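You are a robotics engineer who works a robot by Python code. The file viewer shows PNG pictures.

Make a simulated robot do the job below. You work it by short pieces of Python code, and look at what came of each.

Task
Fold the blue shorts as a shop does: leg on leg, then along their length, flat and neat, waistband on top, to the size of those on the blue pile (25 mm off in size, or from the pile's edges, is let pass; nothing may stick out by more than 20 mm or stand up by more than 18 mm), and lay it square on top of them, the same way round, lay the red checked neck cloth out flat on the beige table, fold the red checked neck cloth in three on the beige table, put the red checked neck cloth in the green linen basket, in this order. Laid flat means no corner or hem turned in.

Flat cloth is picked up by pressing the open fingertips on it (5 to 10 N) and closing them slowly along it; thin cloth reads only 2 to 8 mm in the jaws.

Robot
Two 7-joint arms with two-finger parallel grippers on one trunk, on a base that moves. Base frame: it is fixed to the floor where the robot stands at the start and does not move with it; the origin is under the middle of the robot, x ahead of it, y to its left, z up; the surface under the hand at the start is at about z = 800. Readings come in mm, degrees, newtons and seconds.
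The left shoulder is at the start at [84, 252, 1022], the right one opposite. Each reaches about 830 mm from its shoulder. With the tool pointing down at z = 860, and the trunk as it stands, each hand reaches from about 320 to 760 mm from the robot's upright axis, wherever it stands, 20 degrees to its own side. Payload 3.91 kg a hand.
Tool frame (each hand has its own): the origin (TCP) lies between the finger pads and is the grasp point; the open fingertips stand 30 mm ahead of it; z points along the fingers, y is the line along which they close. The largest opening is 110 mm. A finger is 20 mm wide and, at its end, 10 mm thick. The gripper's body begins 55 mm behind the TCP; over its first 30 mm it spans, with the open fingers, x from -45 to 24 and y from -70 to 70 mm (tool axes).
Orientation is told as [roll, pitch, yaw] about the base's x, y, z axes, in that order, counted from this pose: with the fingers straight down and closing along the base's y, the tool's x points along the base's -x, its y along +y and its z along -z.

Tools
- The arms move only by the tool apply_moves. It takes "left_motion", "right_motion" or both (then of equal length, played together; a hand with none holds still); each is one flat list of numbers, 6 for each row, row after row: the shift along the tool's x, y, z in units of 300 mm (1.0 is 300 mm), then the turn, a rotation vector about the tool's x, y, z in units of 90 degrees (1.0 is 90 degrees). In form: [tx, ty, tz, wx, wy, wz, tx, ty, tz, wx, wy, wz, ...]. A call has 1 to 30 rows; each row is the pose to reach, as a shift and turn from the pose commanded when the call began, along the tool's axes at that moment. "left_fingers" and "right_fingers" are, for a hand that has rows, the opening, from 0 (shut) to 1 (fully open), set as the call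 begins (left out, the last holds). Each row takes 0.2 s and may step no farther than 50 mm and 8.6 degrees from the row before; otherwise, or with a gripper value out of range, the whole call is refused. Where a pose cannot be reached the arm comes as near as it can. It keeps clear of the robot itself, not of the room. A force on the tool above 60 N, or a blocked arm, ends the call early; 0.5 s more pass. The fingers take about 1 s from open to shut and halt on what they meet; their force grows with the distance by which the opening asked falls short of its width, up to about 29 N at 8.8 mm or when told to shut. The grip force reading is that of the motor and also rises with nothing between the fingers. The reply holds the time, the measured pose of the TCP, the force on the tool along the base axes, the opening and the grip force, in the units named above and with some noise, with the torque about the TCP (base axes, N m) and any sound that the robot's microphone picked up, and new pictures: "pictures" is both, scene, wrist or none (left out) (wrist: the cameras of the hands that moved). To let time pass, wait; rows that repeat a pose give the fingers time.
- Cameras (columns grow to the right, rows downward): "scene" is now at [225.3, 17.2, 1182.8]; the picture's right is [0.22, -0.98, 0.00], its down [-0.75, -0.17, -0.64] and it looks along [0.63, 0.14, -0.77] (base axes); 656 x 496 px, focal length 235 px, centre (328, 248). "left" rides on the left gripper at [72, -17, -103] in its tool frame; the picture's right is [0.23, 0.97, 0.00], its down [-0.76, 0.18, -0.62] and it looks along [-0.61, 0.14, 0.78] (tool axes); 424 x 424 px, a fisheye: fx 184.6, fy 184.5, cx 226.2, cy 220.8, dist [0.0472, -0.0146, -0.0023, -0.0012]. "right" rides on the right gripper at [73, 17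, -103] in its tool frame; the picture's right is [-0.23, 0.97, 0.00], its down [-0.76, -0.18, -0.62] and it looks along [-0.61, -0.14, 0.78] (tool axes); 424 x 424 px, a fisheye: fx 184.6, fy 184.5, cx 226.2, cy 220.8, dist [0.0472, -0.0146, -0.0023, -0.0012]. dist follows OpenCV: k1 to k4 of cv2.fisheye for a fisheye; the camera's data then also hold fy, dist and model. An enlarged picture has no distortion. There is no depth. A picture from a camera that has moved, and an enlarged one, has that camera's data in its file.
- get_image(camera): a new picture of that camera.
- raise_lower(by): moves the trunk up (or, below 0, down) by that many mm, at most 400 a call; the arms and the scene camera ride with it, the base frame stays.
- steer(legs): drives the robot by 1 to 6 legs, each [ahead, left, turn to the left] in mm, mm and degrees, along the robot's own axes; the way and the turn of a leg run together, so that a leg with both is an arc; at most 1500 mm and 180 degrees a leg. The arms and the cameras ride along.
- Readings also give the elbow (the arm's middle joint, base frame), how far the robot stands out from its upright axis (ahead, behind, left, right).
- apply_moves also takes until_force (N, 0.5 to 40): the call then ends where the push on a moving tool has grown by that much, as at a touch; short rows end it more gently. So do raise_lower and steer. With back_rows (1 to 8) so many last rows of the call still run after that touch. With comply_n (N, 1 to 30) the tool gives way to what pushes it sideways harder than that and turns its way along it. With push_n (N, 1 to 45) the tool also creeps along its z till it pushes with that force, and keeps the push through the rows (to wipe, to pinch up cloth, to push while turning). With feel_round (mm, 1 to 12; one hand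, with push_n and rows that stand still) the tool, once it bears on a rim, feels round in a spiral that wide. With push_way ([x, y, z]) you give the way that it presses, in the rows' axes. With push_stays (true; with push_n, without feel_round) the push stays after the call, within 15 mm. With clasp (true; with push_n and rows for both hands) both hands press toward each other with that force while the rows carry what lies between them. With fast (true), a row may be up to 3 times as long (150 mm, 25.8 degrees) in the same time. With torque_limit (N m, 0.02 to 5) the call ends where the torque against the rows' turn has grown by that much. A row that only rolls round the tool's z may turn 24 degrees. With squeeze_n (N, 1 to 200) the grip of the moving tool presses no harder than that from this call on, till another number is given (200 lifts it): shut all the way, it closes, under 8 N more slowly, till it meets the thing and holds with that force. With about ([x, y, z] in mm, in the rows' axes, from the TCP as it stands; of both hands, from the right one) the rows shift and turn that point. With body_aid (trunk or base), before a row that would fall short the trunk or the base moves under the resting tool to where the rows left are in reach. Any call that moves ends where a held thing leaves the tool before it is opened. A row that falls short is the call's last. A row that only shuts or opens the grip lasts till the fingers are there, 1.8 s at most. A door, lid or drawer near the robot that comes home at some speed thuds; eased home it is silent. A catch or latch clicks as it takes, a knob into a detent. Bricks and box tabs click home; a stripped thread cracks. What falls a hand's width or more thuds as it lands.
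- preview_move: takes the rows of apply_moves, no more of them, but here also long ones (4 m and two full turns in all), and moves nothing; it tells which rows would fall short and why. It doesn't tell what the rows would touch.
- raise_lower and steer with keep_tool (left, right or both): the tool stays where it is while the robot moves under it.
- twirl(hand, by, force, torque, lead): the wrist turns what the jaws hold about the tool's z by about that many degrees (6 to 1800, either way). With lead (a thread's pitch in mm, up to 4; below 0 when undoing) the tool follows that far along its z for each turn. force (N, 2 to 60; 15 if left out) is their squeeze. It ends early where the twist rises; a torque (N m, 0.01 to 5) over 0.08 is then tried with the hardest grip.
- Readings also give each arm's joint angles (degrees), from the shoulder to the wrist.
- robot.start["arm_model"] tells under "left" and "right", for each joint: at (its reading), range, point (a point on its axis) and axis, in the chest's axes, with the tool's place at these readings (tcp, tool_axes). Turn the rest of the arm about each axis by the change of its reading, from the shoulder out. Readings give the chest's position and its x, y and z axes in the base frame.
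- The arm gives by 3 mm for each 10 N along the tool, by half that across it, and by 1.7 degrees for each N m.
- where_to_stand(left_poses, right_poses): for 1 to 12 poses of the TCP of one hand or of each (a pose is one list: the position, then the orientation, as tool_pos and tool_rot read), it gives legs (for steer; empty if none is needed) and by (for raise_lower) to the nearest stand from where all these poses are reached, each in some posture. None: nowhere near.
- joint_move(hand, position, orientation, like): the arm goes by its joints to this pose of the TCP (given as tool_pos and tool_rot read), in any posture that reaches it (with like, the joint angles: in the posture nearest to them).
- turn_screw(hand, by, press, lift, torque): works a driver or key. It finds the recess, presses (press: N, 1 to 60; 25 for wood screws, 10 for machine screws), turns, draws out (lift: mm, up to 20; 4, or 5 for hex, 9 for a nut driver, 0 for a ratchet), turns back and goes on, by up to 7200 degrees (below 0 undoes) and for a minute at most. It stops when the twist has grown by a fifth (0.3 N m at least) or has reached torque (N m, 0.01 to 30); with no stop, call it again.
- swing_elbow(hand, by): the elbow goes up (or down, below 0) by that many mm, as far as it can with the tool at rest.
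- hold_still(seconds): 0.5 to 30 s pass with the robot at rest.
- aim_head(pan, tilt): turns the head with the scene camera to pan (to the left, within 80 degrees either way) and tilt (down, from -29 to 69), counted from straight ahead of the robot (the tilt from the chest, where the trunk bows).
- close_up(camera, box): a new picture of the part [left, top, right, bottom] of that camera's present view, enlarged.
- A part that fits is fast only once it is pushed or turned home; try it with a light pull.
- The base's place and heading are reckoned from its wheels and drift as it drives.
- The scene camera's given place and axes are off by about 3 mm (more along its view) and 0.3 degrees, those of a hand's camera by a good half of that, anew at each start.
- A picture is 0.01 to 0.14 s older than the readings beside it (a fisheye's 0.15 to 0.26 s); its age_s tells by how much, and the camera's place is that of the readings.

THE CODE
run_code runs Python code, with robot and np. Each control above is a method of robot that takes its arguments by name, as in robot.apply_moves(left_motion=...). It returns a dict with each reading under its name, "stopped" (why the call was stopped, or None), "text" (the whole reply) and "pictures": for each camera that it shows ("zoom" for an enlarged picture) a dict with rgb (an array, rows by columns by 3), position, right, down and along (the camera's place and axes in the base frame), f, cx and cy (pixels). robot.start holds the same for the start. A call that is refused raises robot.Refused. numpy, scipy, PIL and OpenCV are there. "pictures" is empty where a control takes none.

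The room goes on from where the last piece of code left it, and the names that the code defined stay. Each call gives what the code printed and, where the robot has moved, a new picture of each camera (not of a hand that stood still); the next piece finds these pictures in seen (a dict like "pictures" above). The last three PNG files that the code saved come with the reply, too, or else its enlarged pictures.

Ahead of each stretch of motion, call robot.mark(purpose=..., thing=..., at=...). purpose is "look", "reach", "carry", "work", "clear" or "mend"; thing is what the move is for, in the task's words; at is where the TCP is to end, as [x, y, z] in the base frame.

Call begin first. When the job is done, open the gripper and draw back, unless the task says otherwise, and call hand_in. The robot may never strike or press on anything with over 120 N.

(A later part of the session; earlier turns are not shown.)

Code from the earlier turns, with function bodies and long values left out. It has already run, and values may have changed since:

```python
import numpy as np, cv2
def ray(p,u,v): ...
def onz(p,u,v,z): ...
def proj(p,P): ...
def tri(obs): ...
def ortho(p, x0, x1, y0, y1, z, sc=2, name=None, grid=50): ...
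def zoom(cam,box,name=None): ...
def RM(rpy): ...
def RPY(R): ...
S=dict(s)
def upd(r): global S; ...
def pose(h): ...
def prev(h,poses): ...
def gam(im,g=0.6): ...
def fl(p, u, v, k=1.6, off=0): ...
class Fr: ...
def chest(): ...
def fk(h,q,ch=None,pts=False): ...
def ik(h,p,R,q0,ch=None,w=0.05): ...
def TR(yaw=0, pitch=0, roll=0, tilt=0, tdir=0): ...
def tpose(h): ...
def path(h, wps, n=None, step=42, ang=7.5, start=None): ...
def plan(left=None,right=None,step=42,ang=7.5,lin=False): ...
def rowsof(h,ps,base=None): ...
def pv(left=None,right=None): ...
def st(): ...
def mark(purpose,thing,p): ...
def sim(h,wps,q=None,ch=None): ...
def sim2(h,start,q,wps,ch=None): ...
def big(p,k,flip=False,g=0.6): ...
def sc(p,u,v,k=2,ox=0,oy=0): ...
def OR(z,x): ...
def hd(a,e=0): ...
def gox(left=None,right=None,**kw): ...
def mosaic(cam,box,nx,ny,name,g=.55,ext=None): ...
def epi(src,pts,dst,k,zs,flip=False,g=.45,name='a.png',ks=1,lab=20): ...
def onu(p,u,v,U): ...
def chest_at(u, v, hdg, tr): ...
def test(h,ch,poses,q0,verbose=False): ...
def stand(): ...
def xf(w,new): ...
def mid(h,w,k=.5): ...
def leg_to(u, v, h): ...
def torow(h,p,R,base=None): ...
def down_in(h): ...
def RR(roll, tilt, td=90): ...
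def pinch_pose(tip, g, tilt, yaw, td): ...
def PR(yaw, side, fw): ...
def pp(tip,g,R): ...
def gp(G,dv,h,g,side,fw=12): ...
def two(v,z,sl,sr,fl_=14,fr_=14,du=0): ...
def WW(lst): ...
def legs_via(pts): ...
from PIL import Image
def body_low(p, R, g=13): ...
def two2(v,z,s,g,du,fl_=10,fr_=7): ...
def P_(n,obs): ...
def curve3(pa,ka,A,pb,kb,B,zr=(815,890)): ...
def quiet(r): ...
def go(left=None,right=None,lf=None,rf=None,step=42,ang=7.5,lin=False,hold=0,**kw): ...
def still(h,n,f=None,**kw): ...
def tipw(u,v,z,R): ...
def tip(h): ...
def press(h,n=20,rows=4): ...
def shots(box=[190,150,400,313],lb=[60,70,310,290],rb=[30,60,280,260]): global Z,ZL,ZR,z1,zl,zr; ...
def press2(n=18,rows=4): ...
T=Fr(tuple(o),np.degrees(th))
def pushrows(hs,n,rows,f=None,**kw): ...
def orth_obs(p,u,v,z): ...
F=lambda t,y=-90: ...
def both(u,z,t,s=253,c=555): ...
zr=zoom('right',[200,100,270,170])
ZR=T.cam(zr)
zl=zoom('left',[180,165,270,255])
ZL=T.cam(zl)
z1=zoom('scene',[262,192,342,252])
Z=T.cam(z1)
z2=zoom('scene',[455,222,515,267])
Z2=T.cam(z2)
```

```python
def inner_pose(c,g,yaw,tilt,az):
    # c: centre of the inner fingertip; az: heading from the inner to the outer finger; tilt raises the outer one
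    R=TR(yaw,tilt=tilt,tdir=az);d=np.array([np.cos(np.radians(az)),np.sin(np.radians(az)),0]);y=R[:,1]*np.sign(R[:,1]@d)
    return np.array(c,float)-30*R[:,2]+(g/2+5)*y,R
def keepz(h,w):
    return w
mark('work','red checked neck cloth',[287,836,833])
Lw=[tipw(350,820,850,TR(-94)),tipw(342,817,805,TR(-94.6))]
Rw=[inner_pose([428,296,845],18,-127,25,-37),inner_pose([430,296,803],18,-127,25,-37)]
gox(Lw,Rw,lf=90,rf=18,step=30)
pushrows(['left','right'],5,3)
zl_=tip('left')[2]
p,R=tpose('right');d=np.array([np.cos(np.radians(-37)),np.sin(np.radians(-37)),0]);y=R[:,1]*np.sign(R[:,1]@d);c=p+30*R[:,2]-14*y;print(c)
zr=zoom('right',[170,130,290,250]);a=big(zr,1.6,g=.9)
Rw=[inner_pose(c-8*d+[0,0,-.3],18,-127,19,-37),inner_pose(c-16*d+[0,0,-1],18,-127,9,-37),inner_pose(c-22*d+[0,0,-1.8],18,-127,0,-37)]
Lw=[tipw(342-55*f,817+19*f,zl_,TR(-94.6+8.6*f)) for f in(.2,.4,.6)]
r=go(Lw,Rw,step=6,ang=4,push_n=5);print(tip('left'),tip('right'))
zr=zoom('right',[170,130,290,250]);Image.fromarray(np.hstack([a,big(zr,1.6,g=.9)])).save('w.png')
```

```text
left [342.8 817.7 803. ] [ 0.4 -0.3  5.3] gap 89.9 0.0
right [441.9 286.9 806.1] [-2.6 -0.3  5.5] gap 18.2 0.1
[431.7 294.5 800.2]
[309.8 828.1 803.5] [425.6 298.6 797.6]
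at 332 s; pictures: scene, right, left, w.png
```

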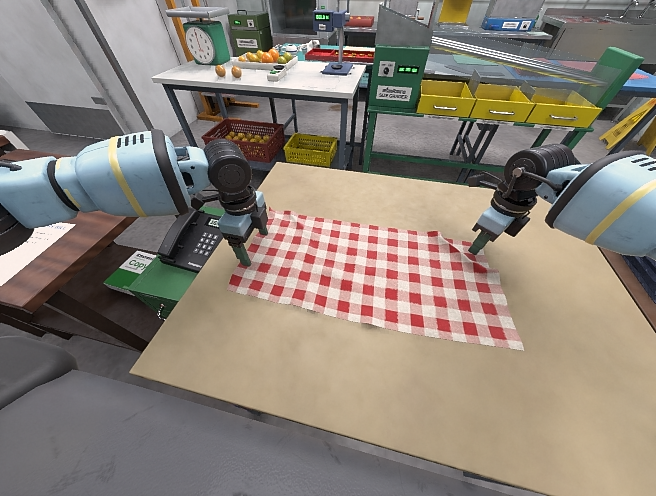

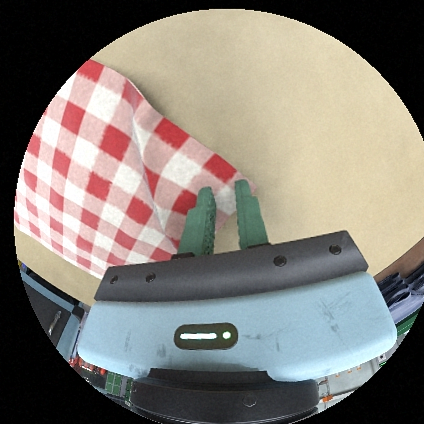

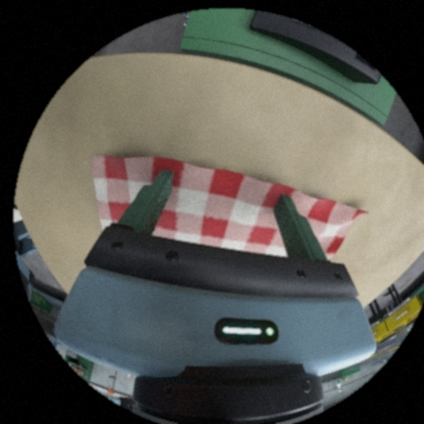

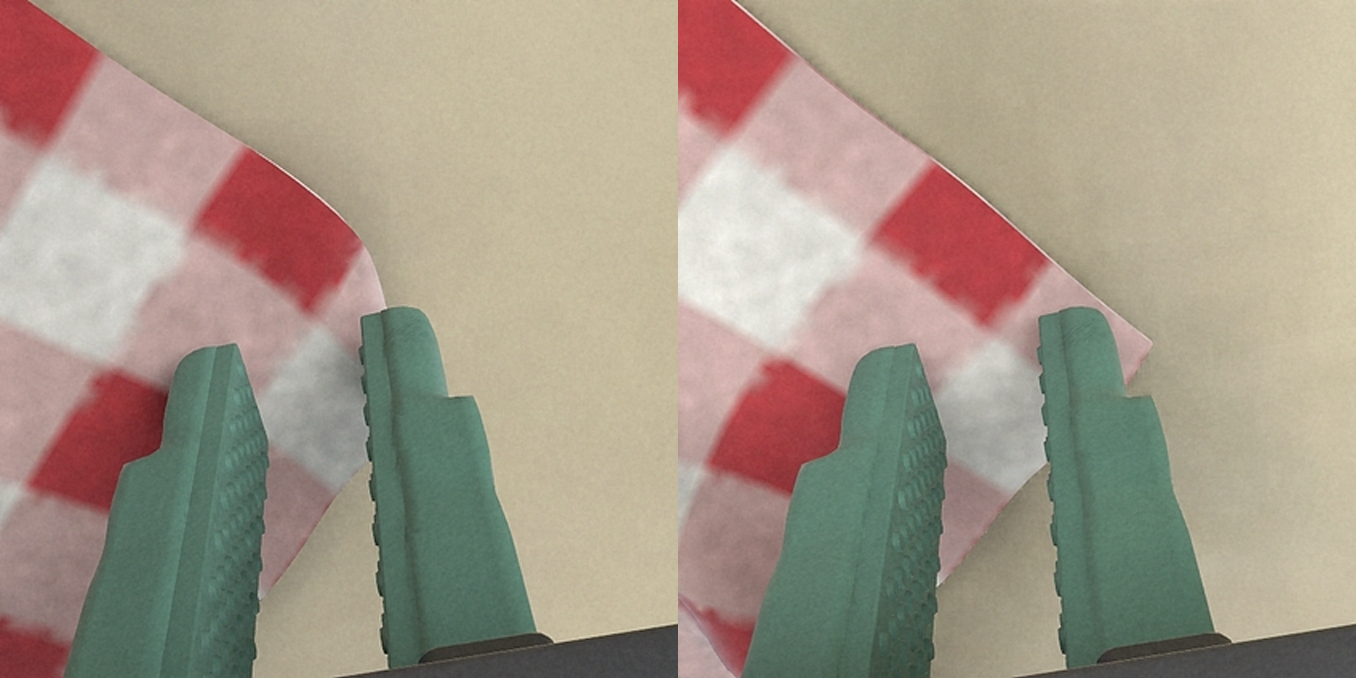

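```python
def look(box=[200,170,580,420],u0=100,u1=520,v0=220,v1=920,s=2):
    global z1,Z
    z1=zoom('scene',box);Image.fromarray(big(z1,2.2,g=0.8)).save('z1.png');Z=T.cam(z1)
    Image.fromarray(ortho(Z,u0,u1,v0,v1,802,s,None,50)).save('o.png')
look()
```

```text
at 332 s; pictures: z1.png, o.png
```

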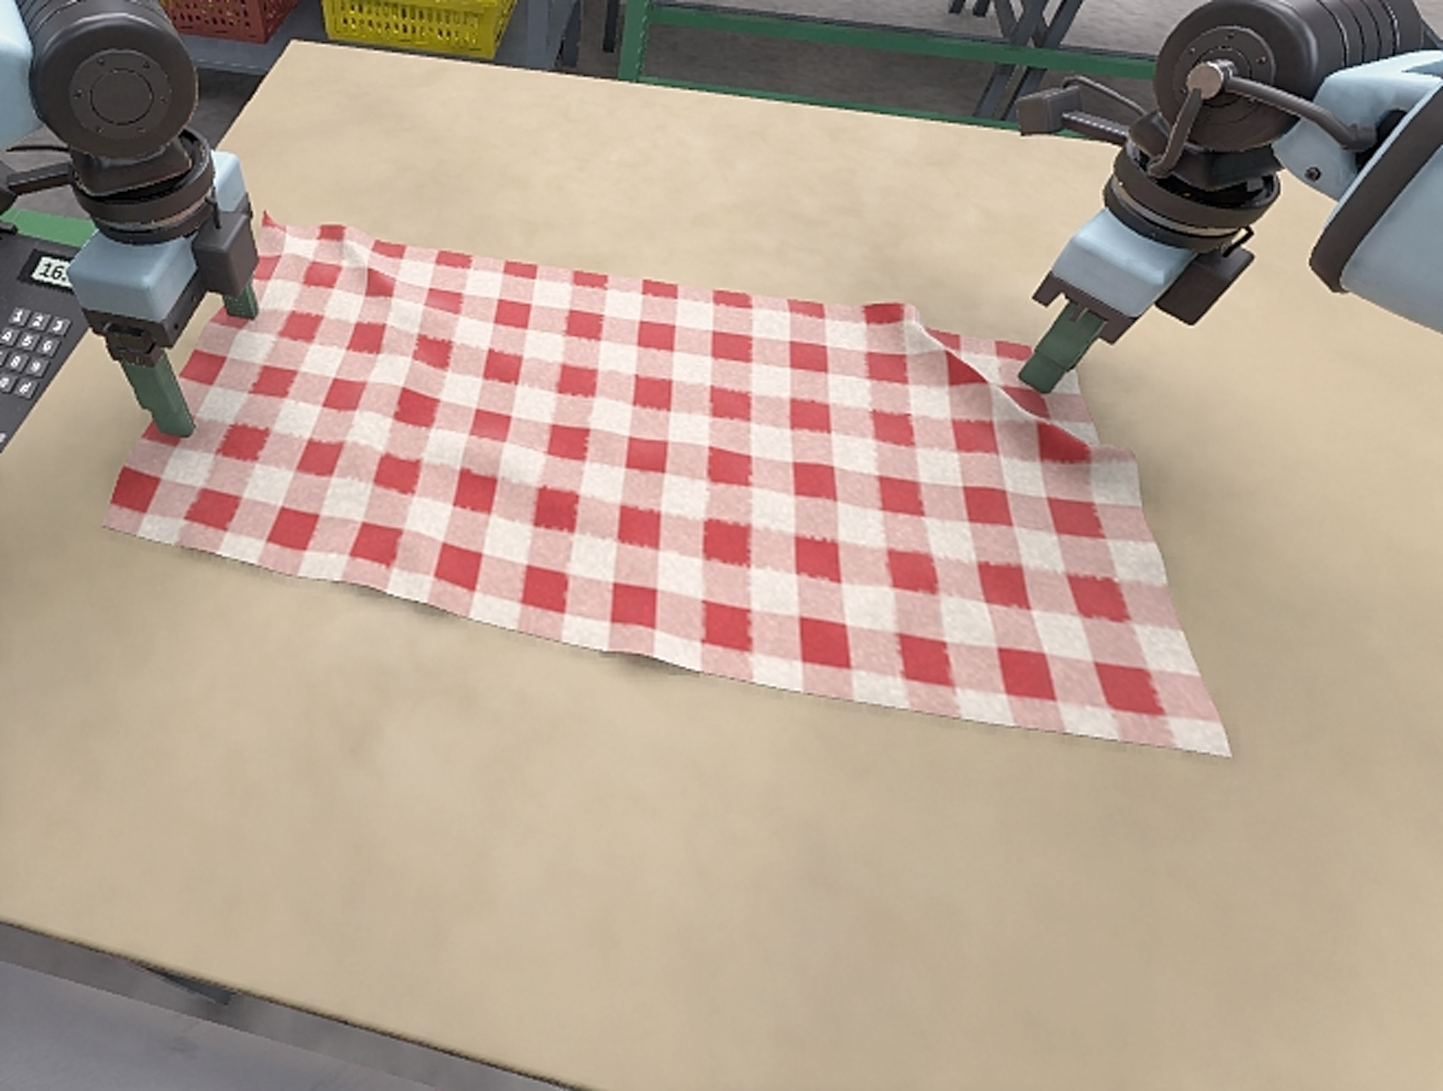

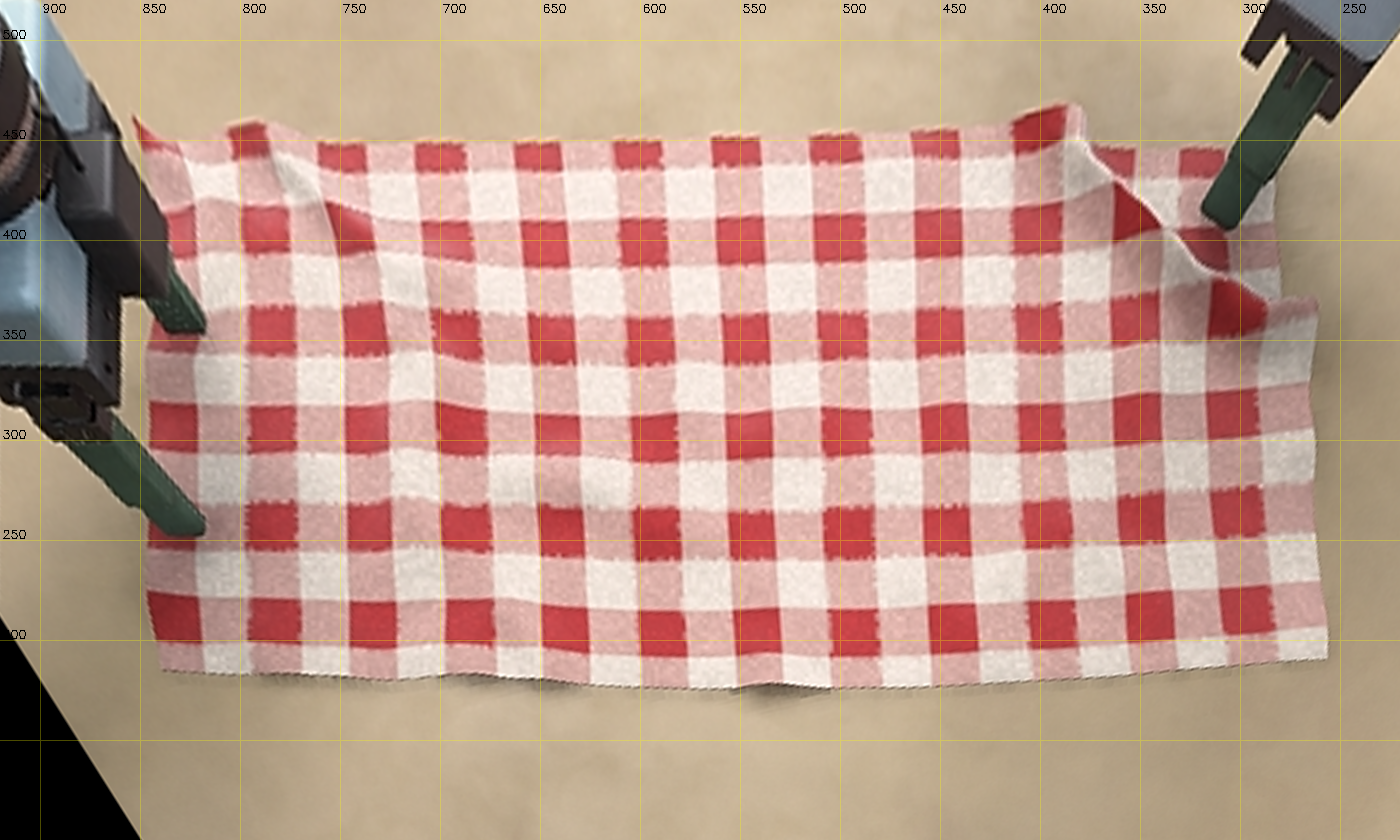

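```python
zr_=tip('right')[2];zl_=tip('left')[2]
r=go([tipw(302,838,zl_,TR(-89.5))],[tipw(444,285,zr_,TR(-127))],step=5,push_n=5)
pushrows(['left','right'],12,2)
Lw=[tipw(306,838,830,TR(-92)),tipw(400,828,850,TR(-140)),tipw(440,818,845,TR(-178))]
Rw=[tipw(444,285,825,TR(-127)),tipw(440,270,870,TR(-127)),tipw(435,255,890,TR(-127))]
gox(Lw,Rw,lf=46,step=36)
look()
zr=zoom('right',[130,60,300,230]);ZR=T.cam(zr);zl=zoom('left',[140,90,320,270]);ZL=T.cam(zl)
Image.fromarray(np.hstack([big(zl,2,g=.7),big(zr,2,g=.9)])).save('w.png')
```

```text
left [301.9 838.1 802.9] [-0.9 -1.1 11.2] gap 89.9 0.2
right [444.1 285.8 797.6] [0.  0.2 9.2] gap 18.5 0.1
at 338 s; pictures: scene, right, left, z1.png, o.png, w.png
```

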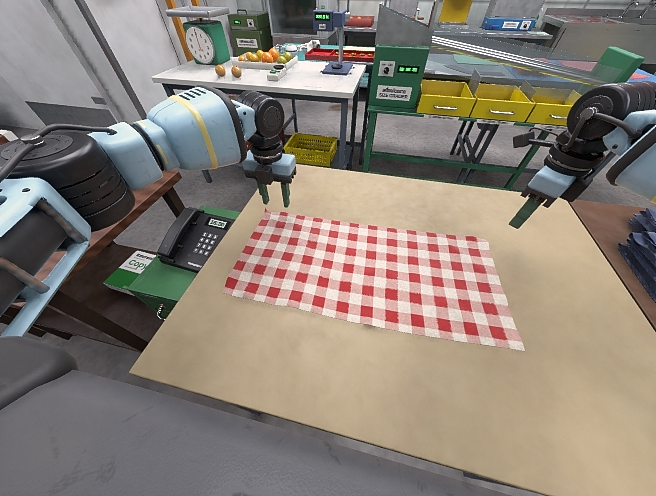

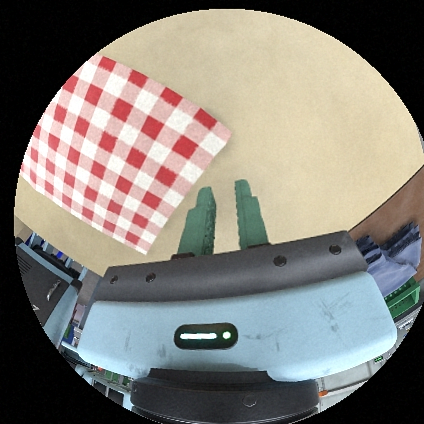

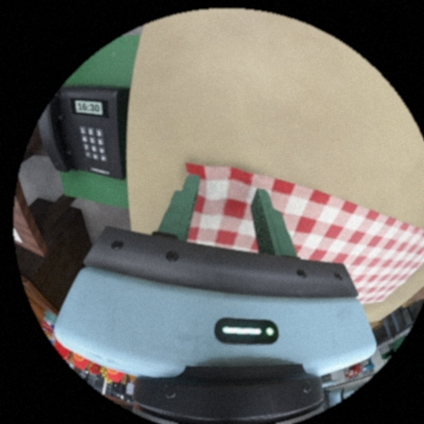

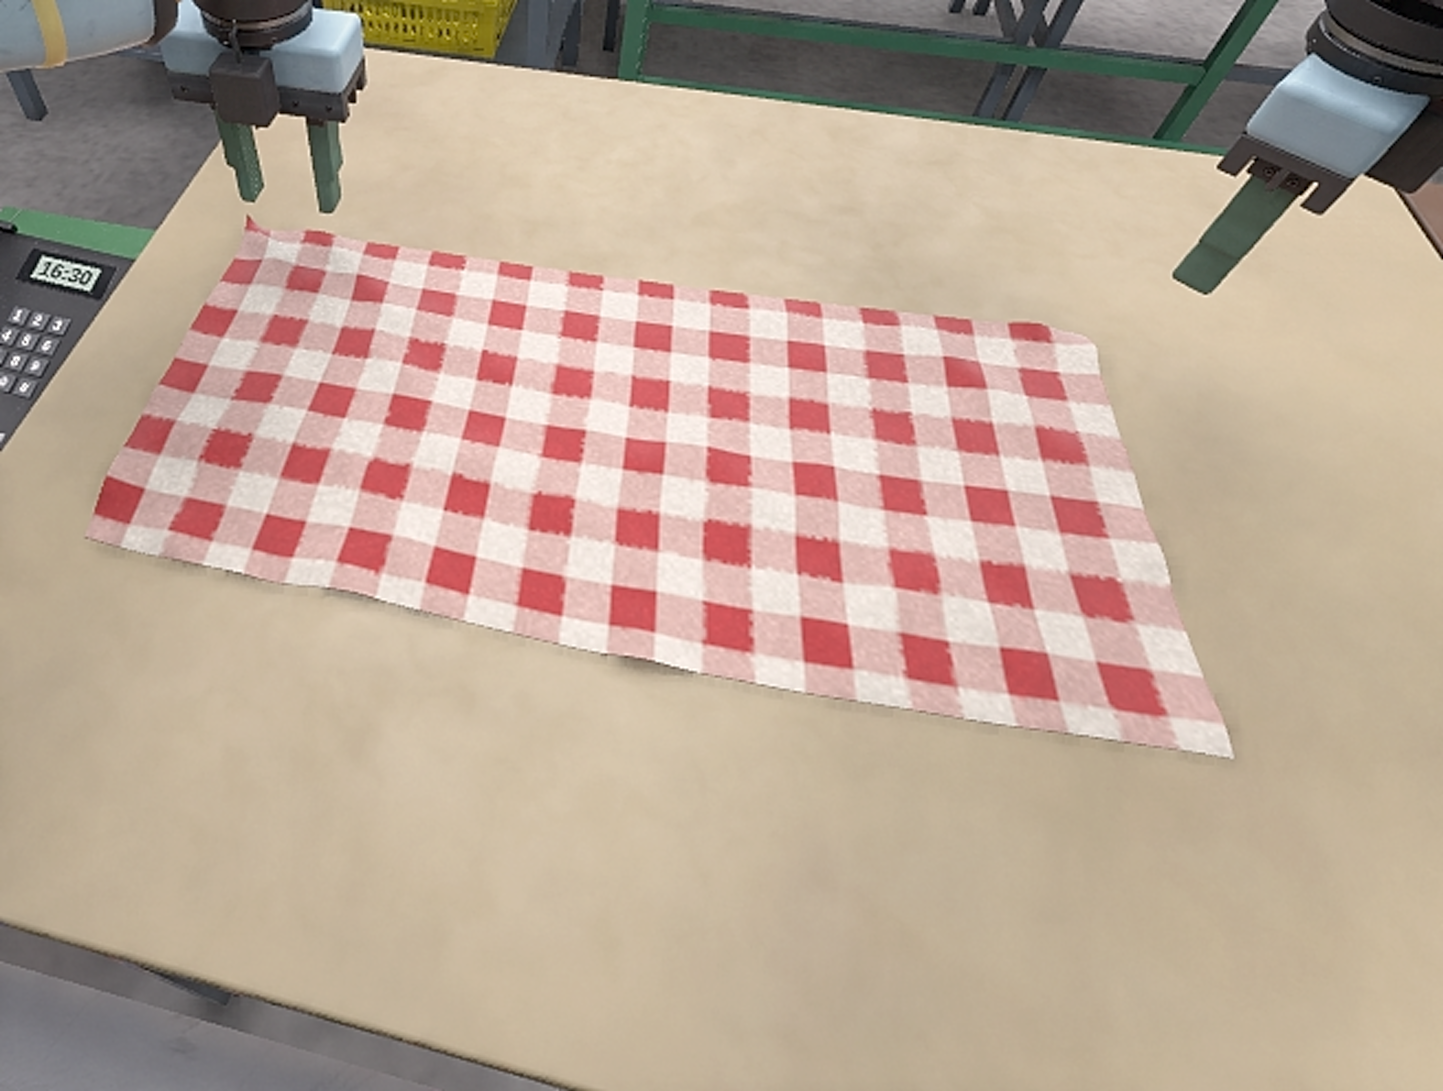

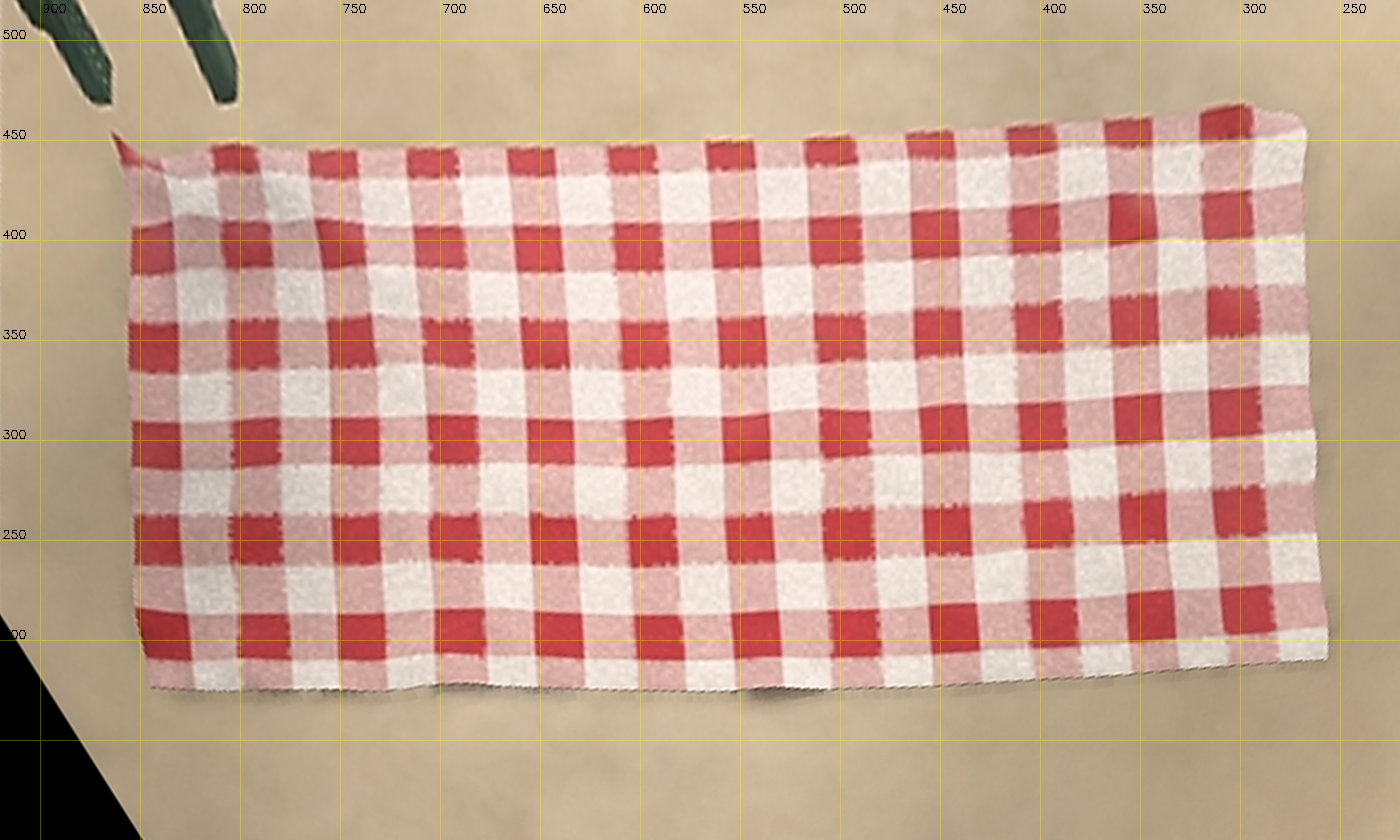

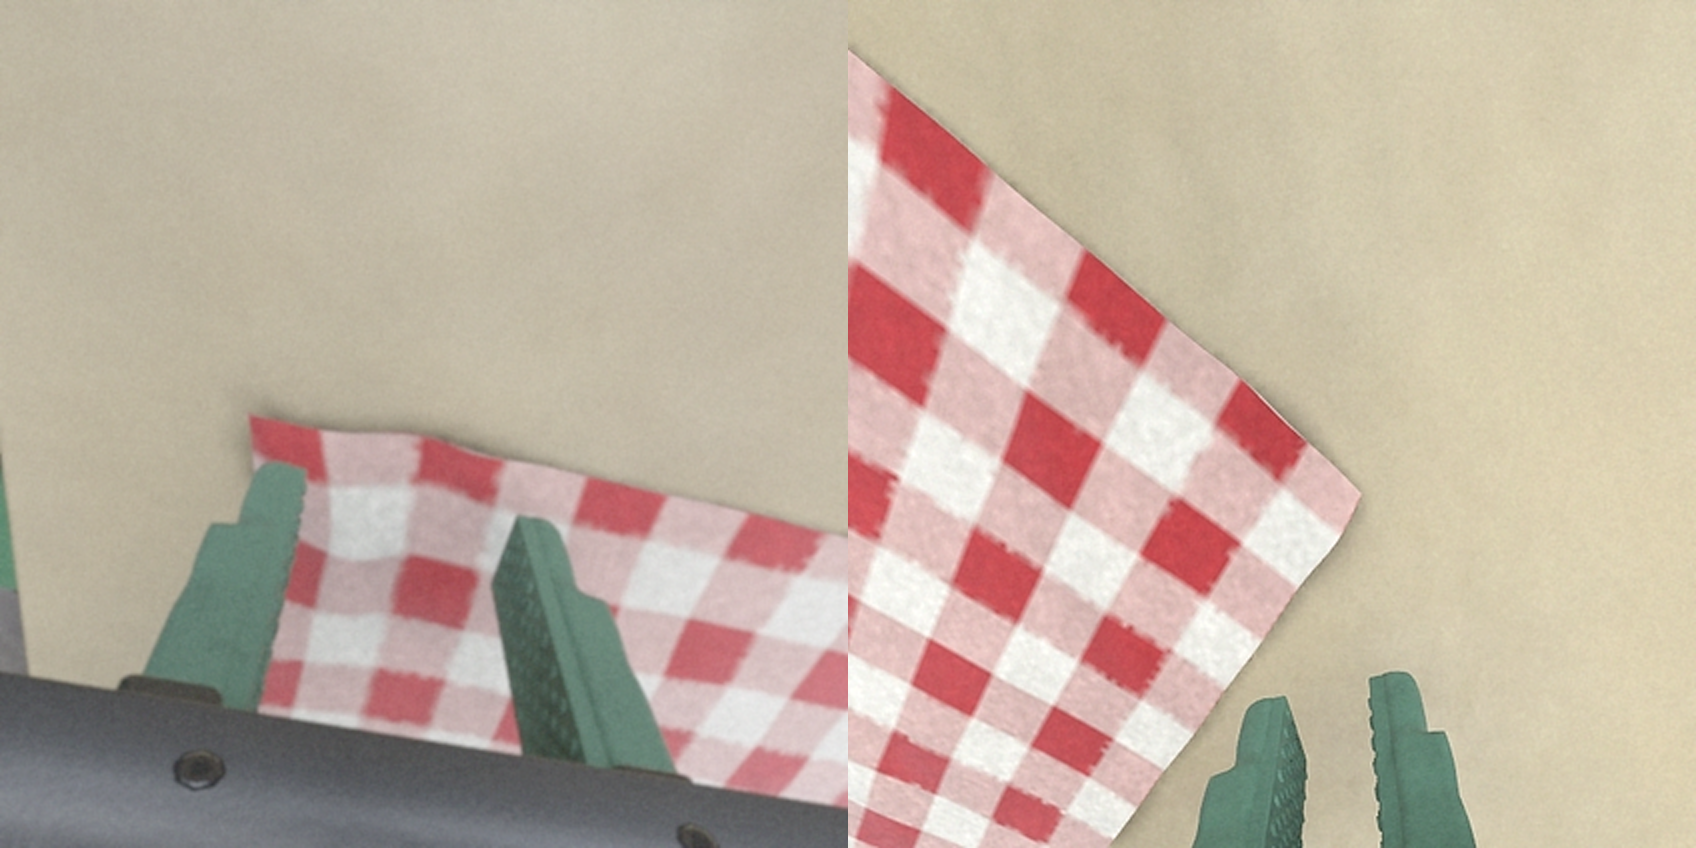

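```python
gox([tipw(436,826,825,TR(-179)),tipw(436,826,805,TR(-180))],None,lf=38,step=20)
pushrows(['left'],12,2)
mark('clear','red checked neck cloth',[430,830,920])
gox([tipw(430,830,890,TR(-180))],None,step=36)
upd(robot.hold_still(seconds=1.5))
look()
zl=zoom('left',[150,100,300,250]);ZL=T.cam(zl);z2=zoom('scene',[250,200,310,245])
Image.fromarray(np.hstack([big(zl,1.17,g=.7)[:496],big(z2,1,g=.9)])).save('w.png')
```

```text
left [435.9 826.5 802.7] [-1.8  1.1 13. ] gap 37.8 0.0
at 342 s; pictures: scene, left, z1.png, o.png, w.png
```

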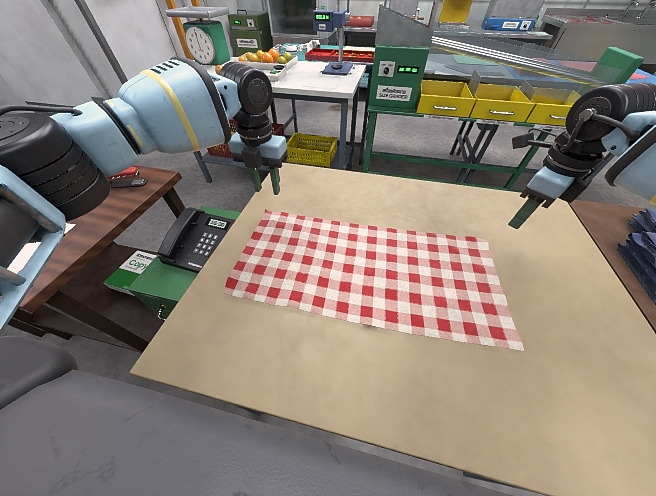

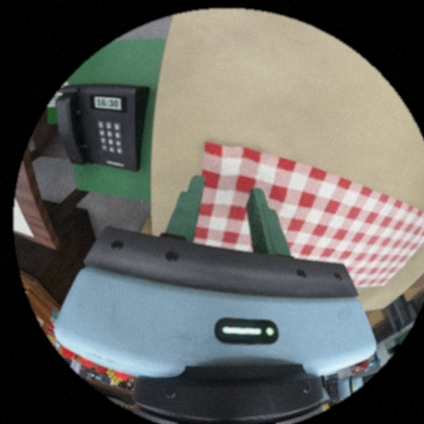

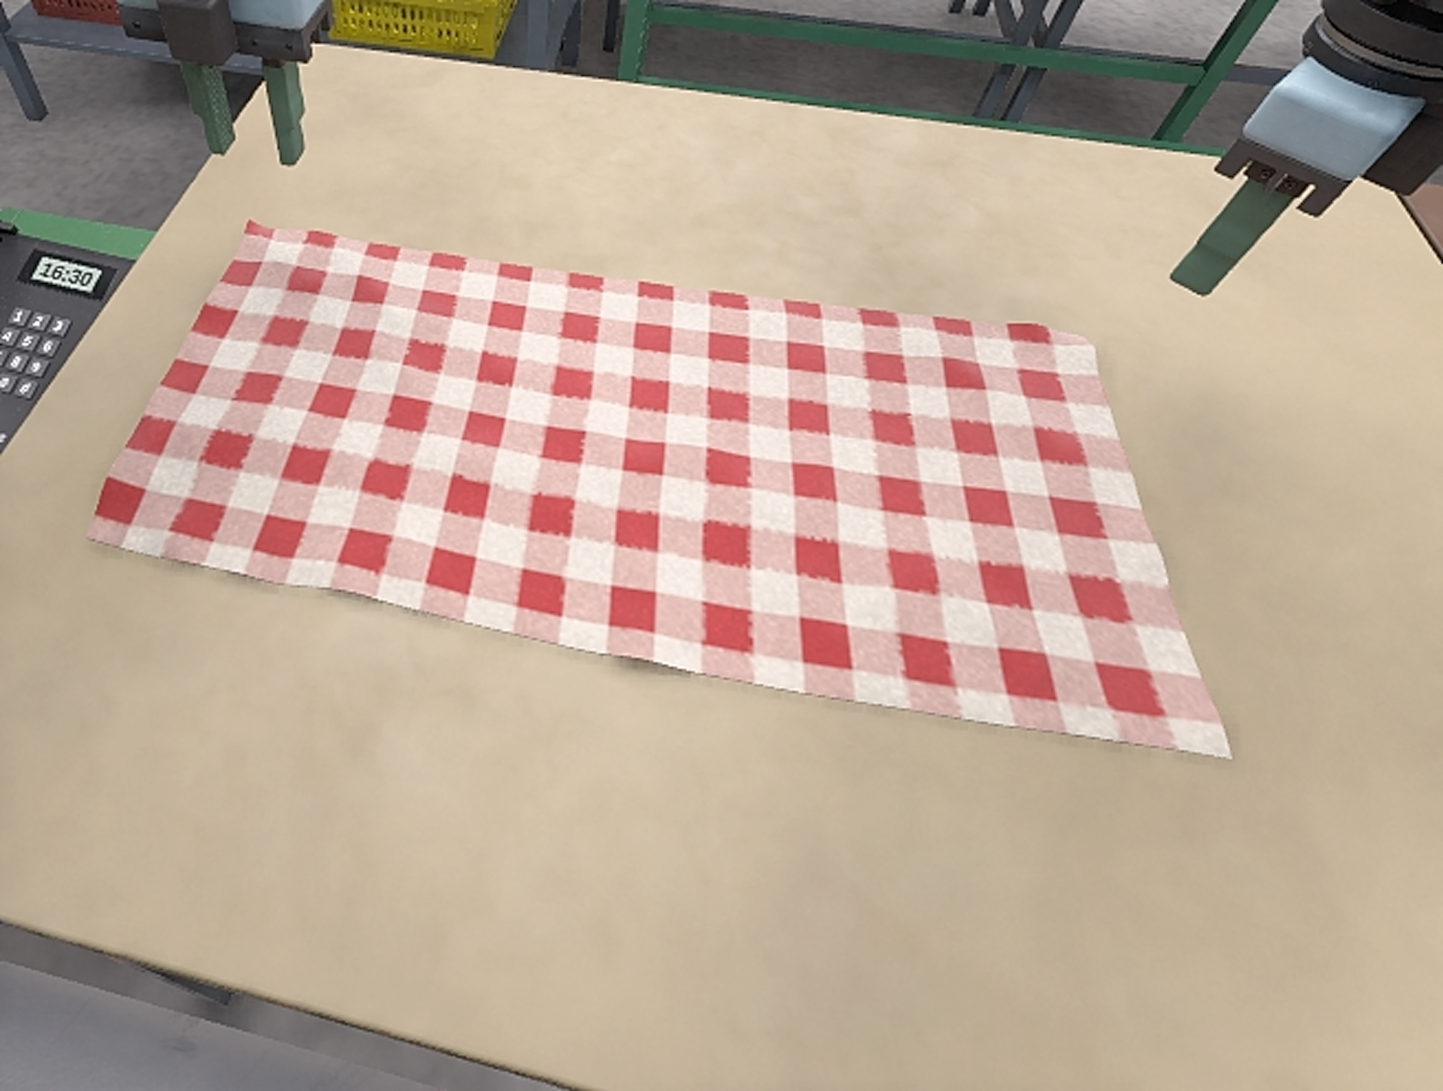

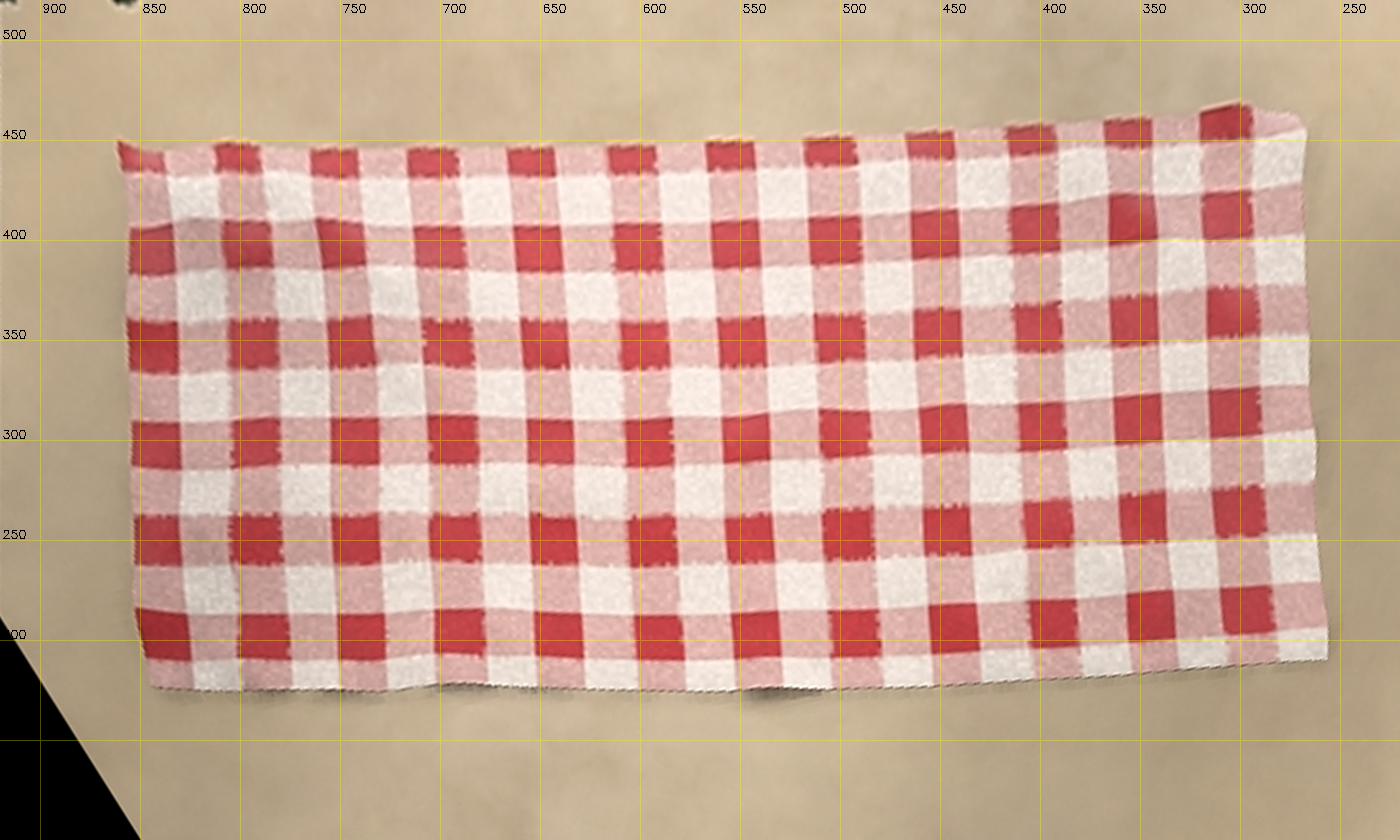

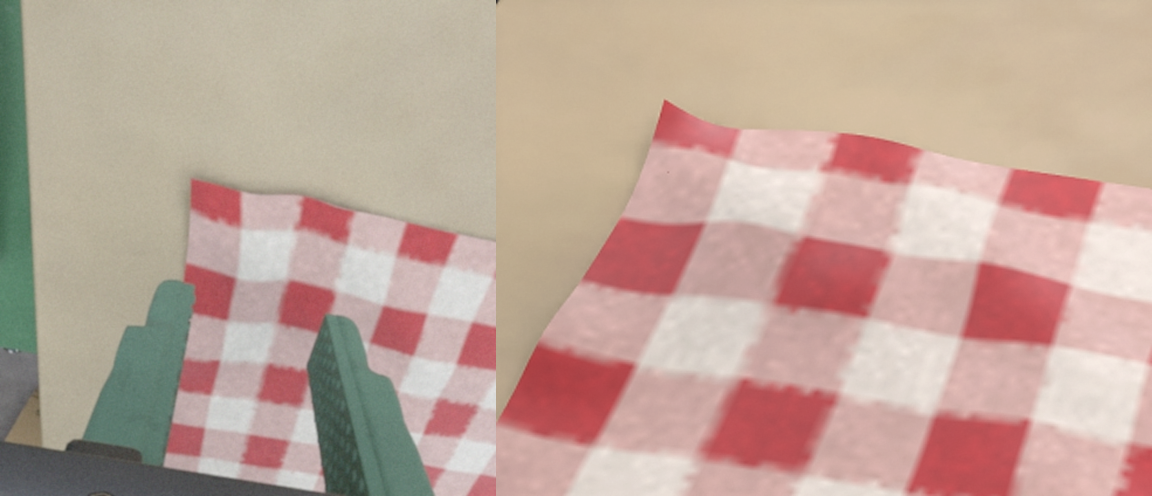

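```python
def pair(far,near,s,z,side,fwf,fwn,yaw=-177):
    # far, near: (u,v) at the pinch ; s: shift along the cloth
    return tipw(far[0],far[1],z,PR(yaw,side,fwf)),tipw(near[0],near[1],z,PR(yaw,side,fwn))
arc=[(0,860,0),(0,803,0),(.05,850,3),(.2,900,10),(.45,928,20),(.7,905,30),(.9,852,38),(1,816,40)]
def foldw(f0,f1,n0,n1,sg,fw=(0,8),ms=1):
    F_=[];N_=[]
    for t,z,sd in arc:
        f=np.array(f0)+(np.array(f1)-f0)*t;n=np.array(n0)+(np.array(n1)-n0)*t
        a,b=pair(f,n,0,z,sg*sd*ms,fw[0]+(fw[1]-fw[0])*t,fw[0]);F_.append(a);N_.append(b)
    return F_,N_
F1,N1=foldw((432,836),(438,512),(190,825),(192,500),+1)
for stn in [(-225,553,0),(-170,560,0),(-170,600,0),(-200,640,0),(-170,560,10),(-200,640,-10),(-170,560,-10)]:
    print(stn,pv(xf(F1,stn),xf(N1,stn))[:330])
```

```text
(-225, 553, 0) left hand would fall short: row 6, 7, 8 (row 6: the arm would meet the robot's body; short by 14.0 mm and 2.0 degrees; no clear posture reaches the last pose from here; it does with the base 141.0 mm ahead and -141.0 to the left; with body_aid the robot looks for a place from which the rows are in reach)
right hand would fall sh
(-170, 560, 0) left hand would fall short: row 7, 8 (row 7: the arm would meet the robot's body; short by 55.0 mm and 5.0 degrees; no clear posture reaches the last pose from here; it does with the base 71.0 mm ahead and -71.0 to the left; it does with the tool turned by [-17.0, -19.0, -16.0] degrees about the base axes; with body_aid the robo
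(-170, 600, 0) left hand would fall short: row 6, 7, 8 (row 6: the arm would meet the robot's body; short by 7.0 mm and 1.0 degrees; no clear posture reaches the last pose from here; it does with the base 0.0 mm ahead and -200.0 to the left; with body_aid the robot looks for a place from which the rows are in reach)
right hand would fall short
(-200, 640, 0) left hand would fall short: row 6, 7, 8 (row 6: the arm would meet the robot's body; short by 64.0 mm and 7.0 degrees; no clear posture reaches the last pose from here; it does with the base 141.0 mm ahead and -141.0 to the left; with body_aid the robot looks for a place from which the rows are in reach)
right hand would fall sh
(-170, 560, 10) left hand would fall short: row 6, 7, 8 (row 6: the arm would meet the robot's body; short by 54.0 mm and 6.0 degrees; no clear posture reaches the last pose from here; it does with the base 0.0 mm ahead and -200.0 to the left; with body_aid the robot looks for a place from which the rows are in reach)
right hand would fall shor
(-200, 640, -10) left hand would fall short: row 7, 8 (row 7: the arm would meet the robot's body; short by 73.0 mm and 7.0 degrees; no clear posture reaches the last pose from here; it does with the base 71.0 mm ahead and -71.0 to the left and the trunk moved by -150.0; with body_aid the robot looks for a place from which the rows are in reach)
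(-170, 560, -10) left hand would fall short: row 8 (row 8: the arm would meet the robot's body; short by 12.0 mm and 1.0 degrees; the last pose is in reach with the trunk moved by -50.0 mm; with body_aid the robot looks for a place from which the rows are in reach)
right hand would fall short: row 1, 2, 3, 4, 5 (row 1: the arm would meet the rob
at 342 s; pictures: scene
```

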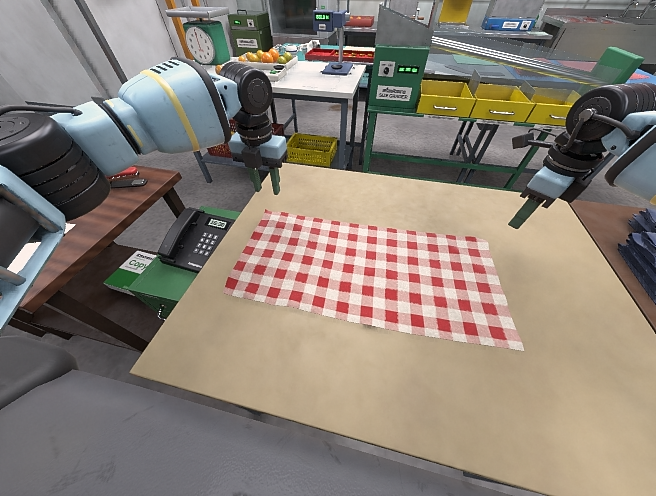

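```python
import re,time
def short(t):
    if 'every row' in t: return 'OK'
    return ' | '.join(re.sub(r' hand would fall short: row',':',l.split('(')[0])+('body' if 'meet' in l else 'reach')+' '+(re.search(r'short by ([\d.]+)',l).group(1) if 'short by' in l else '') for l in t.split('\n') if 'fall short' in l)
t0=time.time()
for ms in (1,.5):
  F1,N1=foldw((432,836),(438,512),(190,825),(192,500),+1,ms=ms)
  for stn in [(-225,553,-10),(-200,600,-15),(-225,680,-20),(-225,740,-25),(-225,660,-10),(-225,620,0),(-260,700,-20),(-200,560,-20),(-200,660,-30)]:
    print(ms,stn,short(pv(xf(F1,stn),xf(N1,stn))))
print(time.time()-t0)
```

```text
1 (-225, 553, -10) left: 7, 8 body 6.0 | right: 1, 2, 3, 4, 5 body 196.0
1 (-200, 600, -15) left: 8 body 37.0 | right: 1, 2, 3, 4 body 172.0
1 (-225, 680, -20) left: 7, 8 reach 55.0 | right: 1, 2, 3, 4 body 127.0
1 (-225, 740, -25) left: 7, 8 reach 80.0 | right: 1, 2, 3, 4 body 98.0
1 (-225, 660, -10) left: 6, 7, 8 body 25.0 | right: 1, 2, 3 body 76.0
1 (-225, 620, 0) left: 6, 7, 8 body 73.0 | right: 1, 2, 3 body 44.0
1 (-260, 700, -20) left: 6, 7, 8 reach 26.0 | right: 1, 2, 3, 4 body 118.0
1 (-200, 560, -20) right: 1, 2, 3, 4, 5 body 245.0
1 (-200, 660, -30) right: 1, 2, 3, 4, 5 body 201.0
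0.5 (-225, 553, -10) right: 1, 2, 3, 4, 5 body 196.0
0.5 (-200, 600, -15) right: 1, 2, 3, 4, 5 body 172.0
0.5 (-225, 680, -20) left: 8 reach 34.0 | right: 1, 2, 3, 4 body 127.0
0.5 (-225, 740, -25) left: 7, 8 reach 16.0 | right: 1, 2, 3, 4 body 98.0
0.5 (-225, 660, -10) left: 7, 8 body 58.0 | right: 1, 2, 3, 4 body 76.0
0.5 (-225, 620, 0) left: 6, 7, 8 body 33.0 | right: 1, 2, 3 body 44.0
0.5 (-260, 700, -20) left: 7, 8 reach 59.0 | right: 1, 2, 3, 4 body 118.0
0.5 (-200, 560, -20) right: 1, 2, 3, 4, 5 body 245.0
0.5 (-200, 660, -30) right: 1, 2, 3, 4, 5 body 201.0
11.242513656616211
at 342 s; pictures: scene
```

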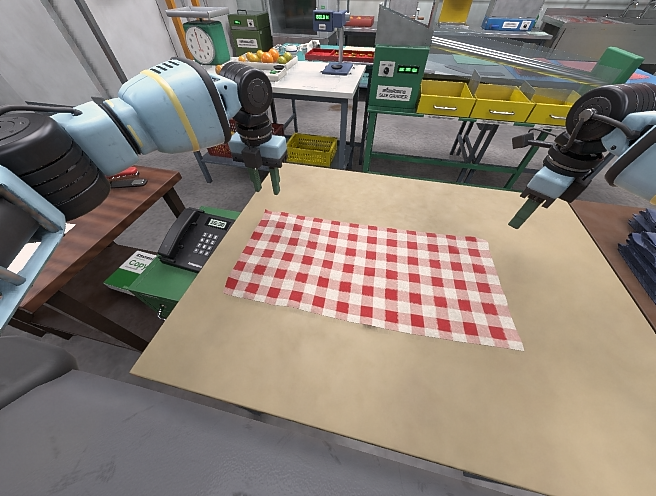

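```python
def seg(lst,f0,n0,f1,n1):
    F_=[];N_=[]
    for t,z,sf,sn,ff,fn in lst:
        f=np.array(f0)+(np.array(f1)-f0)*t;n=np.array(n0)+(np.array(n1)-n0)*t
        F_.append(tipw(f[0],f[1],z+4,PR(-177,sf,ff)));N_.append(tipw(n[0],n[1],z,PR(-177,sn,fn)))
    return F_,N_
f0,n0,f1,n1=(432,836),(190,825),(438,512),(192,500)
A_=[(0,860,0,0,0,5),(0,799,0,0,0,5),(.06,855,4,6,0,5),(.23,920,12,18,3,8)]
B_=[(.75,920,12,18,3,8),(.9,862,25,32,8,10),(1,814,35,40,10,10)]
FA,NA=seg(A_,f0,n0,f1,n1);FB,NB=seg(B_,f0,n0,f1,n1)
for u,v,h in [(-215,715,0),(-215,715,-8),(-215,690,0),(-215,690,5),(-215,740,-5),(-215,740,-12),(-240,700,0)]:
    sa=(u,v,h);sb=(u,v-168,h)
    print(sa,short(pv(xf(FA,sa)+xf(FB[1:],sb),xf(NA,sa)+xf(NB[1:],sb))))
```

```text
(-215, 715, 0) left: 5, 6 body 37.0
(-215, 715, -8) left: 6 body 21.0
(-215, 690, 0) left: 5, 6 body 9.0
(-215, 690, 5) left: 5, 6 body 72.0
(-215, 740, -5) left: 5, 6 body 13.0
(-215, 740, -12) left: 6 body 14.0
(-240, 700, 0) left: 5, 6 body 63.0
at 342 s; pictures: scene
```

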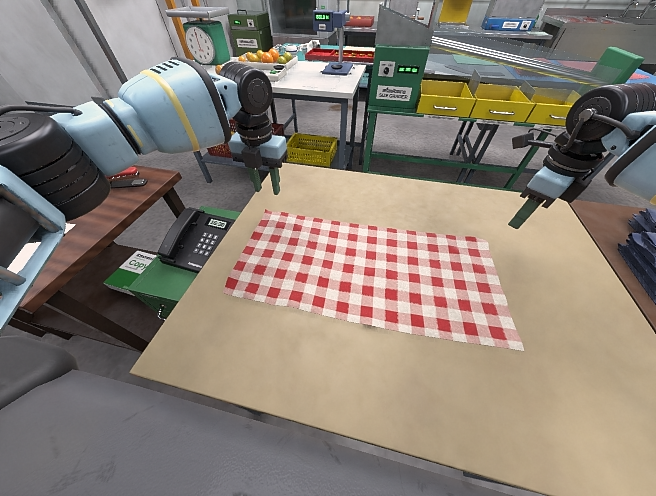

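```python
for B_ in ([(.75,920,12,18,3,8),(.9,862,22,34,4,14),(1,814,30,42,4,18)],[(.75,920,12,18,3,8),(.9,862,25,32,8,10),(1,814,35,40,10,10)]):
  FB,NB=seg(B_,f0,n0,f1,n1)
  for u,v,h in [(-205,690,-8),(-205,700,-12),(-205,720,-14),(-205,670,-4),(-205,660,-8),(-205,740,-18)]:
    sa=(u,v,h);sb=(u,v-168,h)
    print(sa,short(pv(xf(FA,sa)+xf(FB[1:],sb),xf(NA,sa)+xf(NB[1:],sb))))
print(S['stands out'])
```

```text
(-205, 690, -8) right: 1, 2 body 22.0
(-205, 700, -12) right: 1, 2, 3 body 37.0
(-205, 720, -14) right: 1, 2 body 32.0
(-205, 670, -4) left: 6 body 9.0 | right: 1, 2 body 15.0
(-205, 660, -8) right: 1, 2, 3 body 54.0
(-205, 740, -18) right: 1, 2 body 37.0
(-205, 690, -8) right: 1, 2 body 22.0
(-205, 700, -12) right: 1, 2, 3 body 37.0
(-205, 720, -14) right: 1, 2 body 32.0
(-205, 670, -4) right: 1, 2 body 15.0
(-205, 660, -8) right: 1, 2, 3 body 54.0
(-205, 740, -18) right: 1, 2 body 37.0
[760.0, 310.0, 460.0, 470.0]
at 342 s; pictures: scene
```

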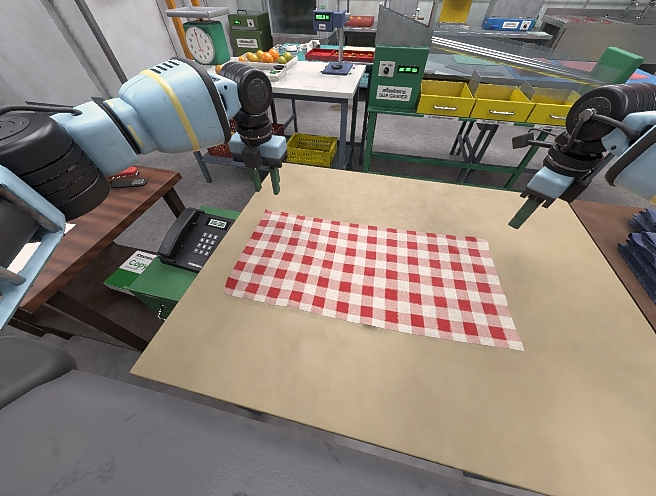

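```python
A_=[(0,860,0,0,0,5),(0,799,0,0,0,5),(.06,860,4,6,0,5),(.2,915,12,18,3,8)]
B_=[(.8,915,12,18,3,8),(.92,860,25,32,8,10),(1,814,35,40,10,10)]
FA,NA=seg(A_,f0,n0,f1,n1);FB,NB=seg(B_,f0,n0,f1,n1)
for u,v,h in [(-212,712,-4),(-212,700,-3),(-212,690,0),(-212,720,-6),(-225,712,-4)]:
    sa=(u,v,h);sb=(u,v-195,h)
    print(sa,short(pv(xf(FA,sa)+xf(FB[1:],sb),xf(NA,sa)+xf(NB[1:],sb))))
```

```text
(-212, 712, -4) left: 6 body 25.0
(-212, 700, -3) left: 6 body 22.0
(-212, 690, 0) left: 6 body 41.0
(-212, 720, -6) left: 6 body 14.0
(-225, 712, -4) left: 6 body 38.0
at 342 s; pictures: scene
```

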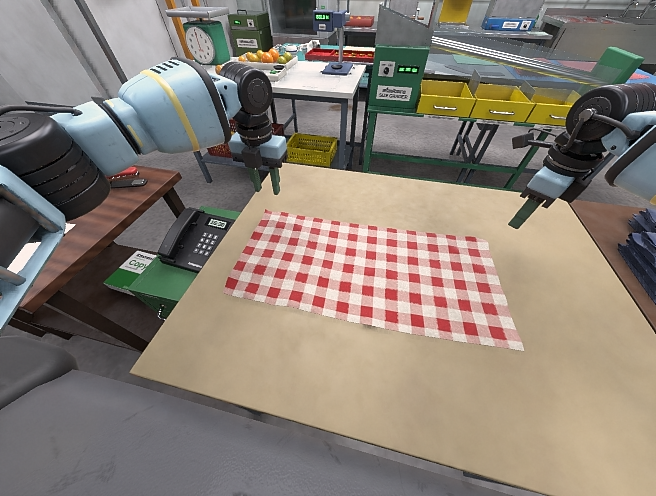

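```python
for sf,ff in [(35,18),(30,14),(25,10),(35,24)]:
  B_=[(.8,915,12,18,3,8),(.92,860,25,32,ff*.6,10),(1,814,sf,40,ff,10)]
  FB,NB=seg(B_,f0,n0,f1,n1)
  for u,v,h in [(-210,712,-4),(-205,705,-4),(-210,720,-7)]:
    sa=(u,v,h);sb=(u,v-195,h)
    print(sf,ff,sa,short(pv(xf(FA,sa)+xf(FB[1:],sb),xf(NA,sa)+xf(NB[1:],sb))))
```

```text
35 18 (-210, 712, -4) OK
35 18 (-205, 705, -4) OK
35 18 (-210, 720, -7) OK
30 14 (-210, 712, -4) OK
30 14 (-205, 705, -4) OK
30 14 (-210, 720, -7) OK
25 10 (-210, 712, -4) OK
25 10 (-205, 705, -4) OK
25 10 (-210, 720, -7) OK
35 24 (-210, 712, -4) OK
35 24 (-205, 705, -4) OK
35 24 (-210, 720, -7) OK
at 342 s; pictures: scene
```

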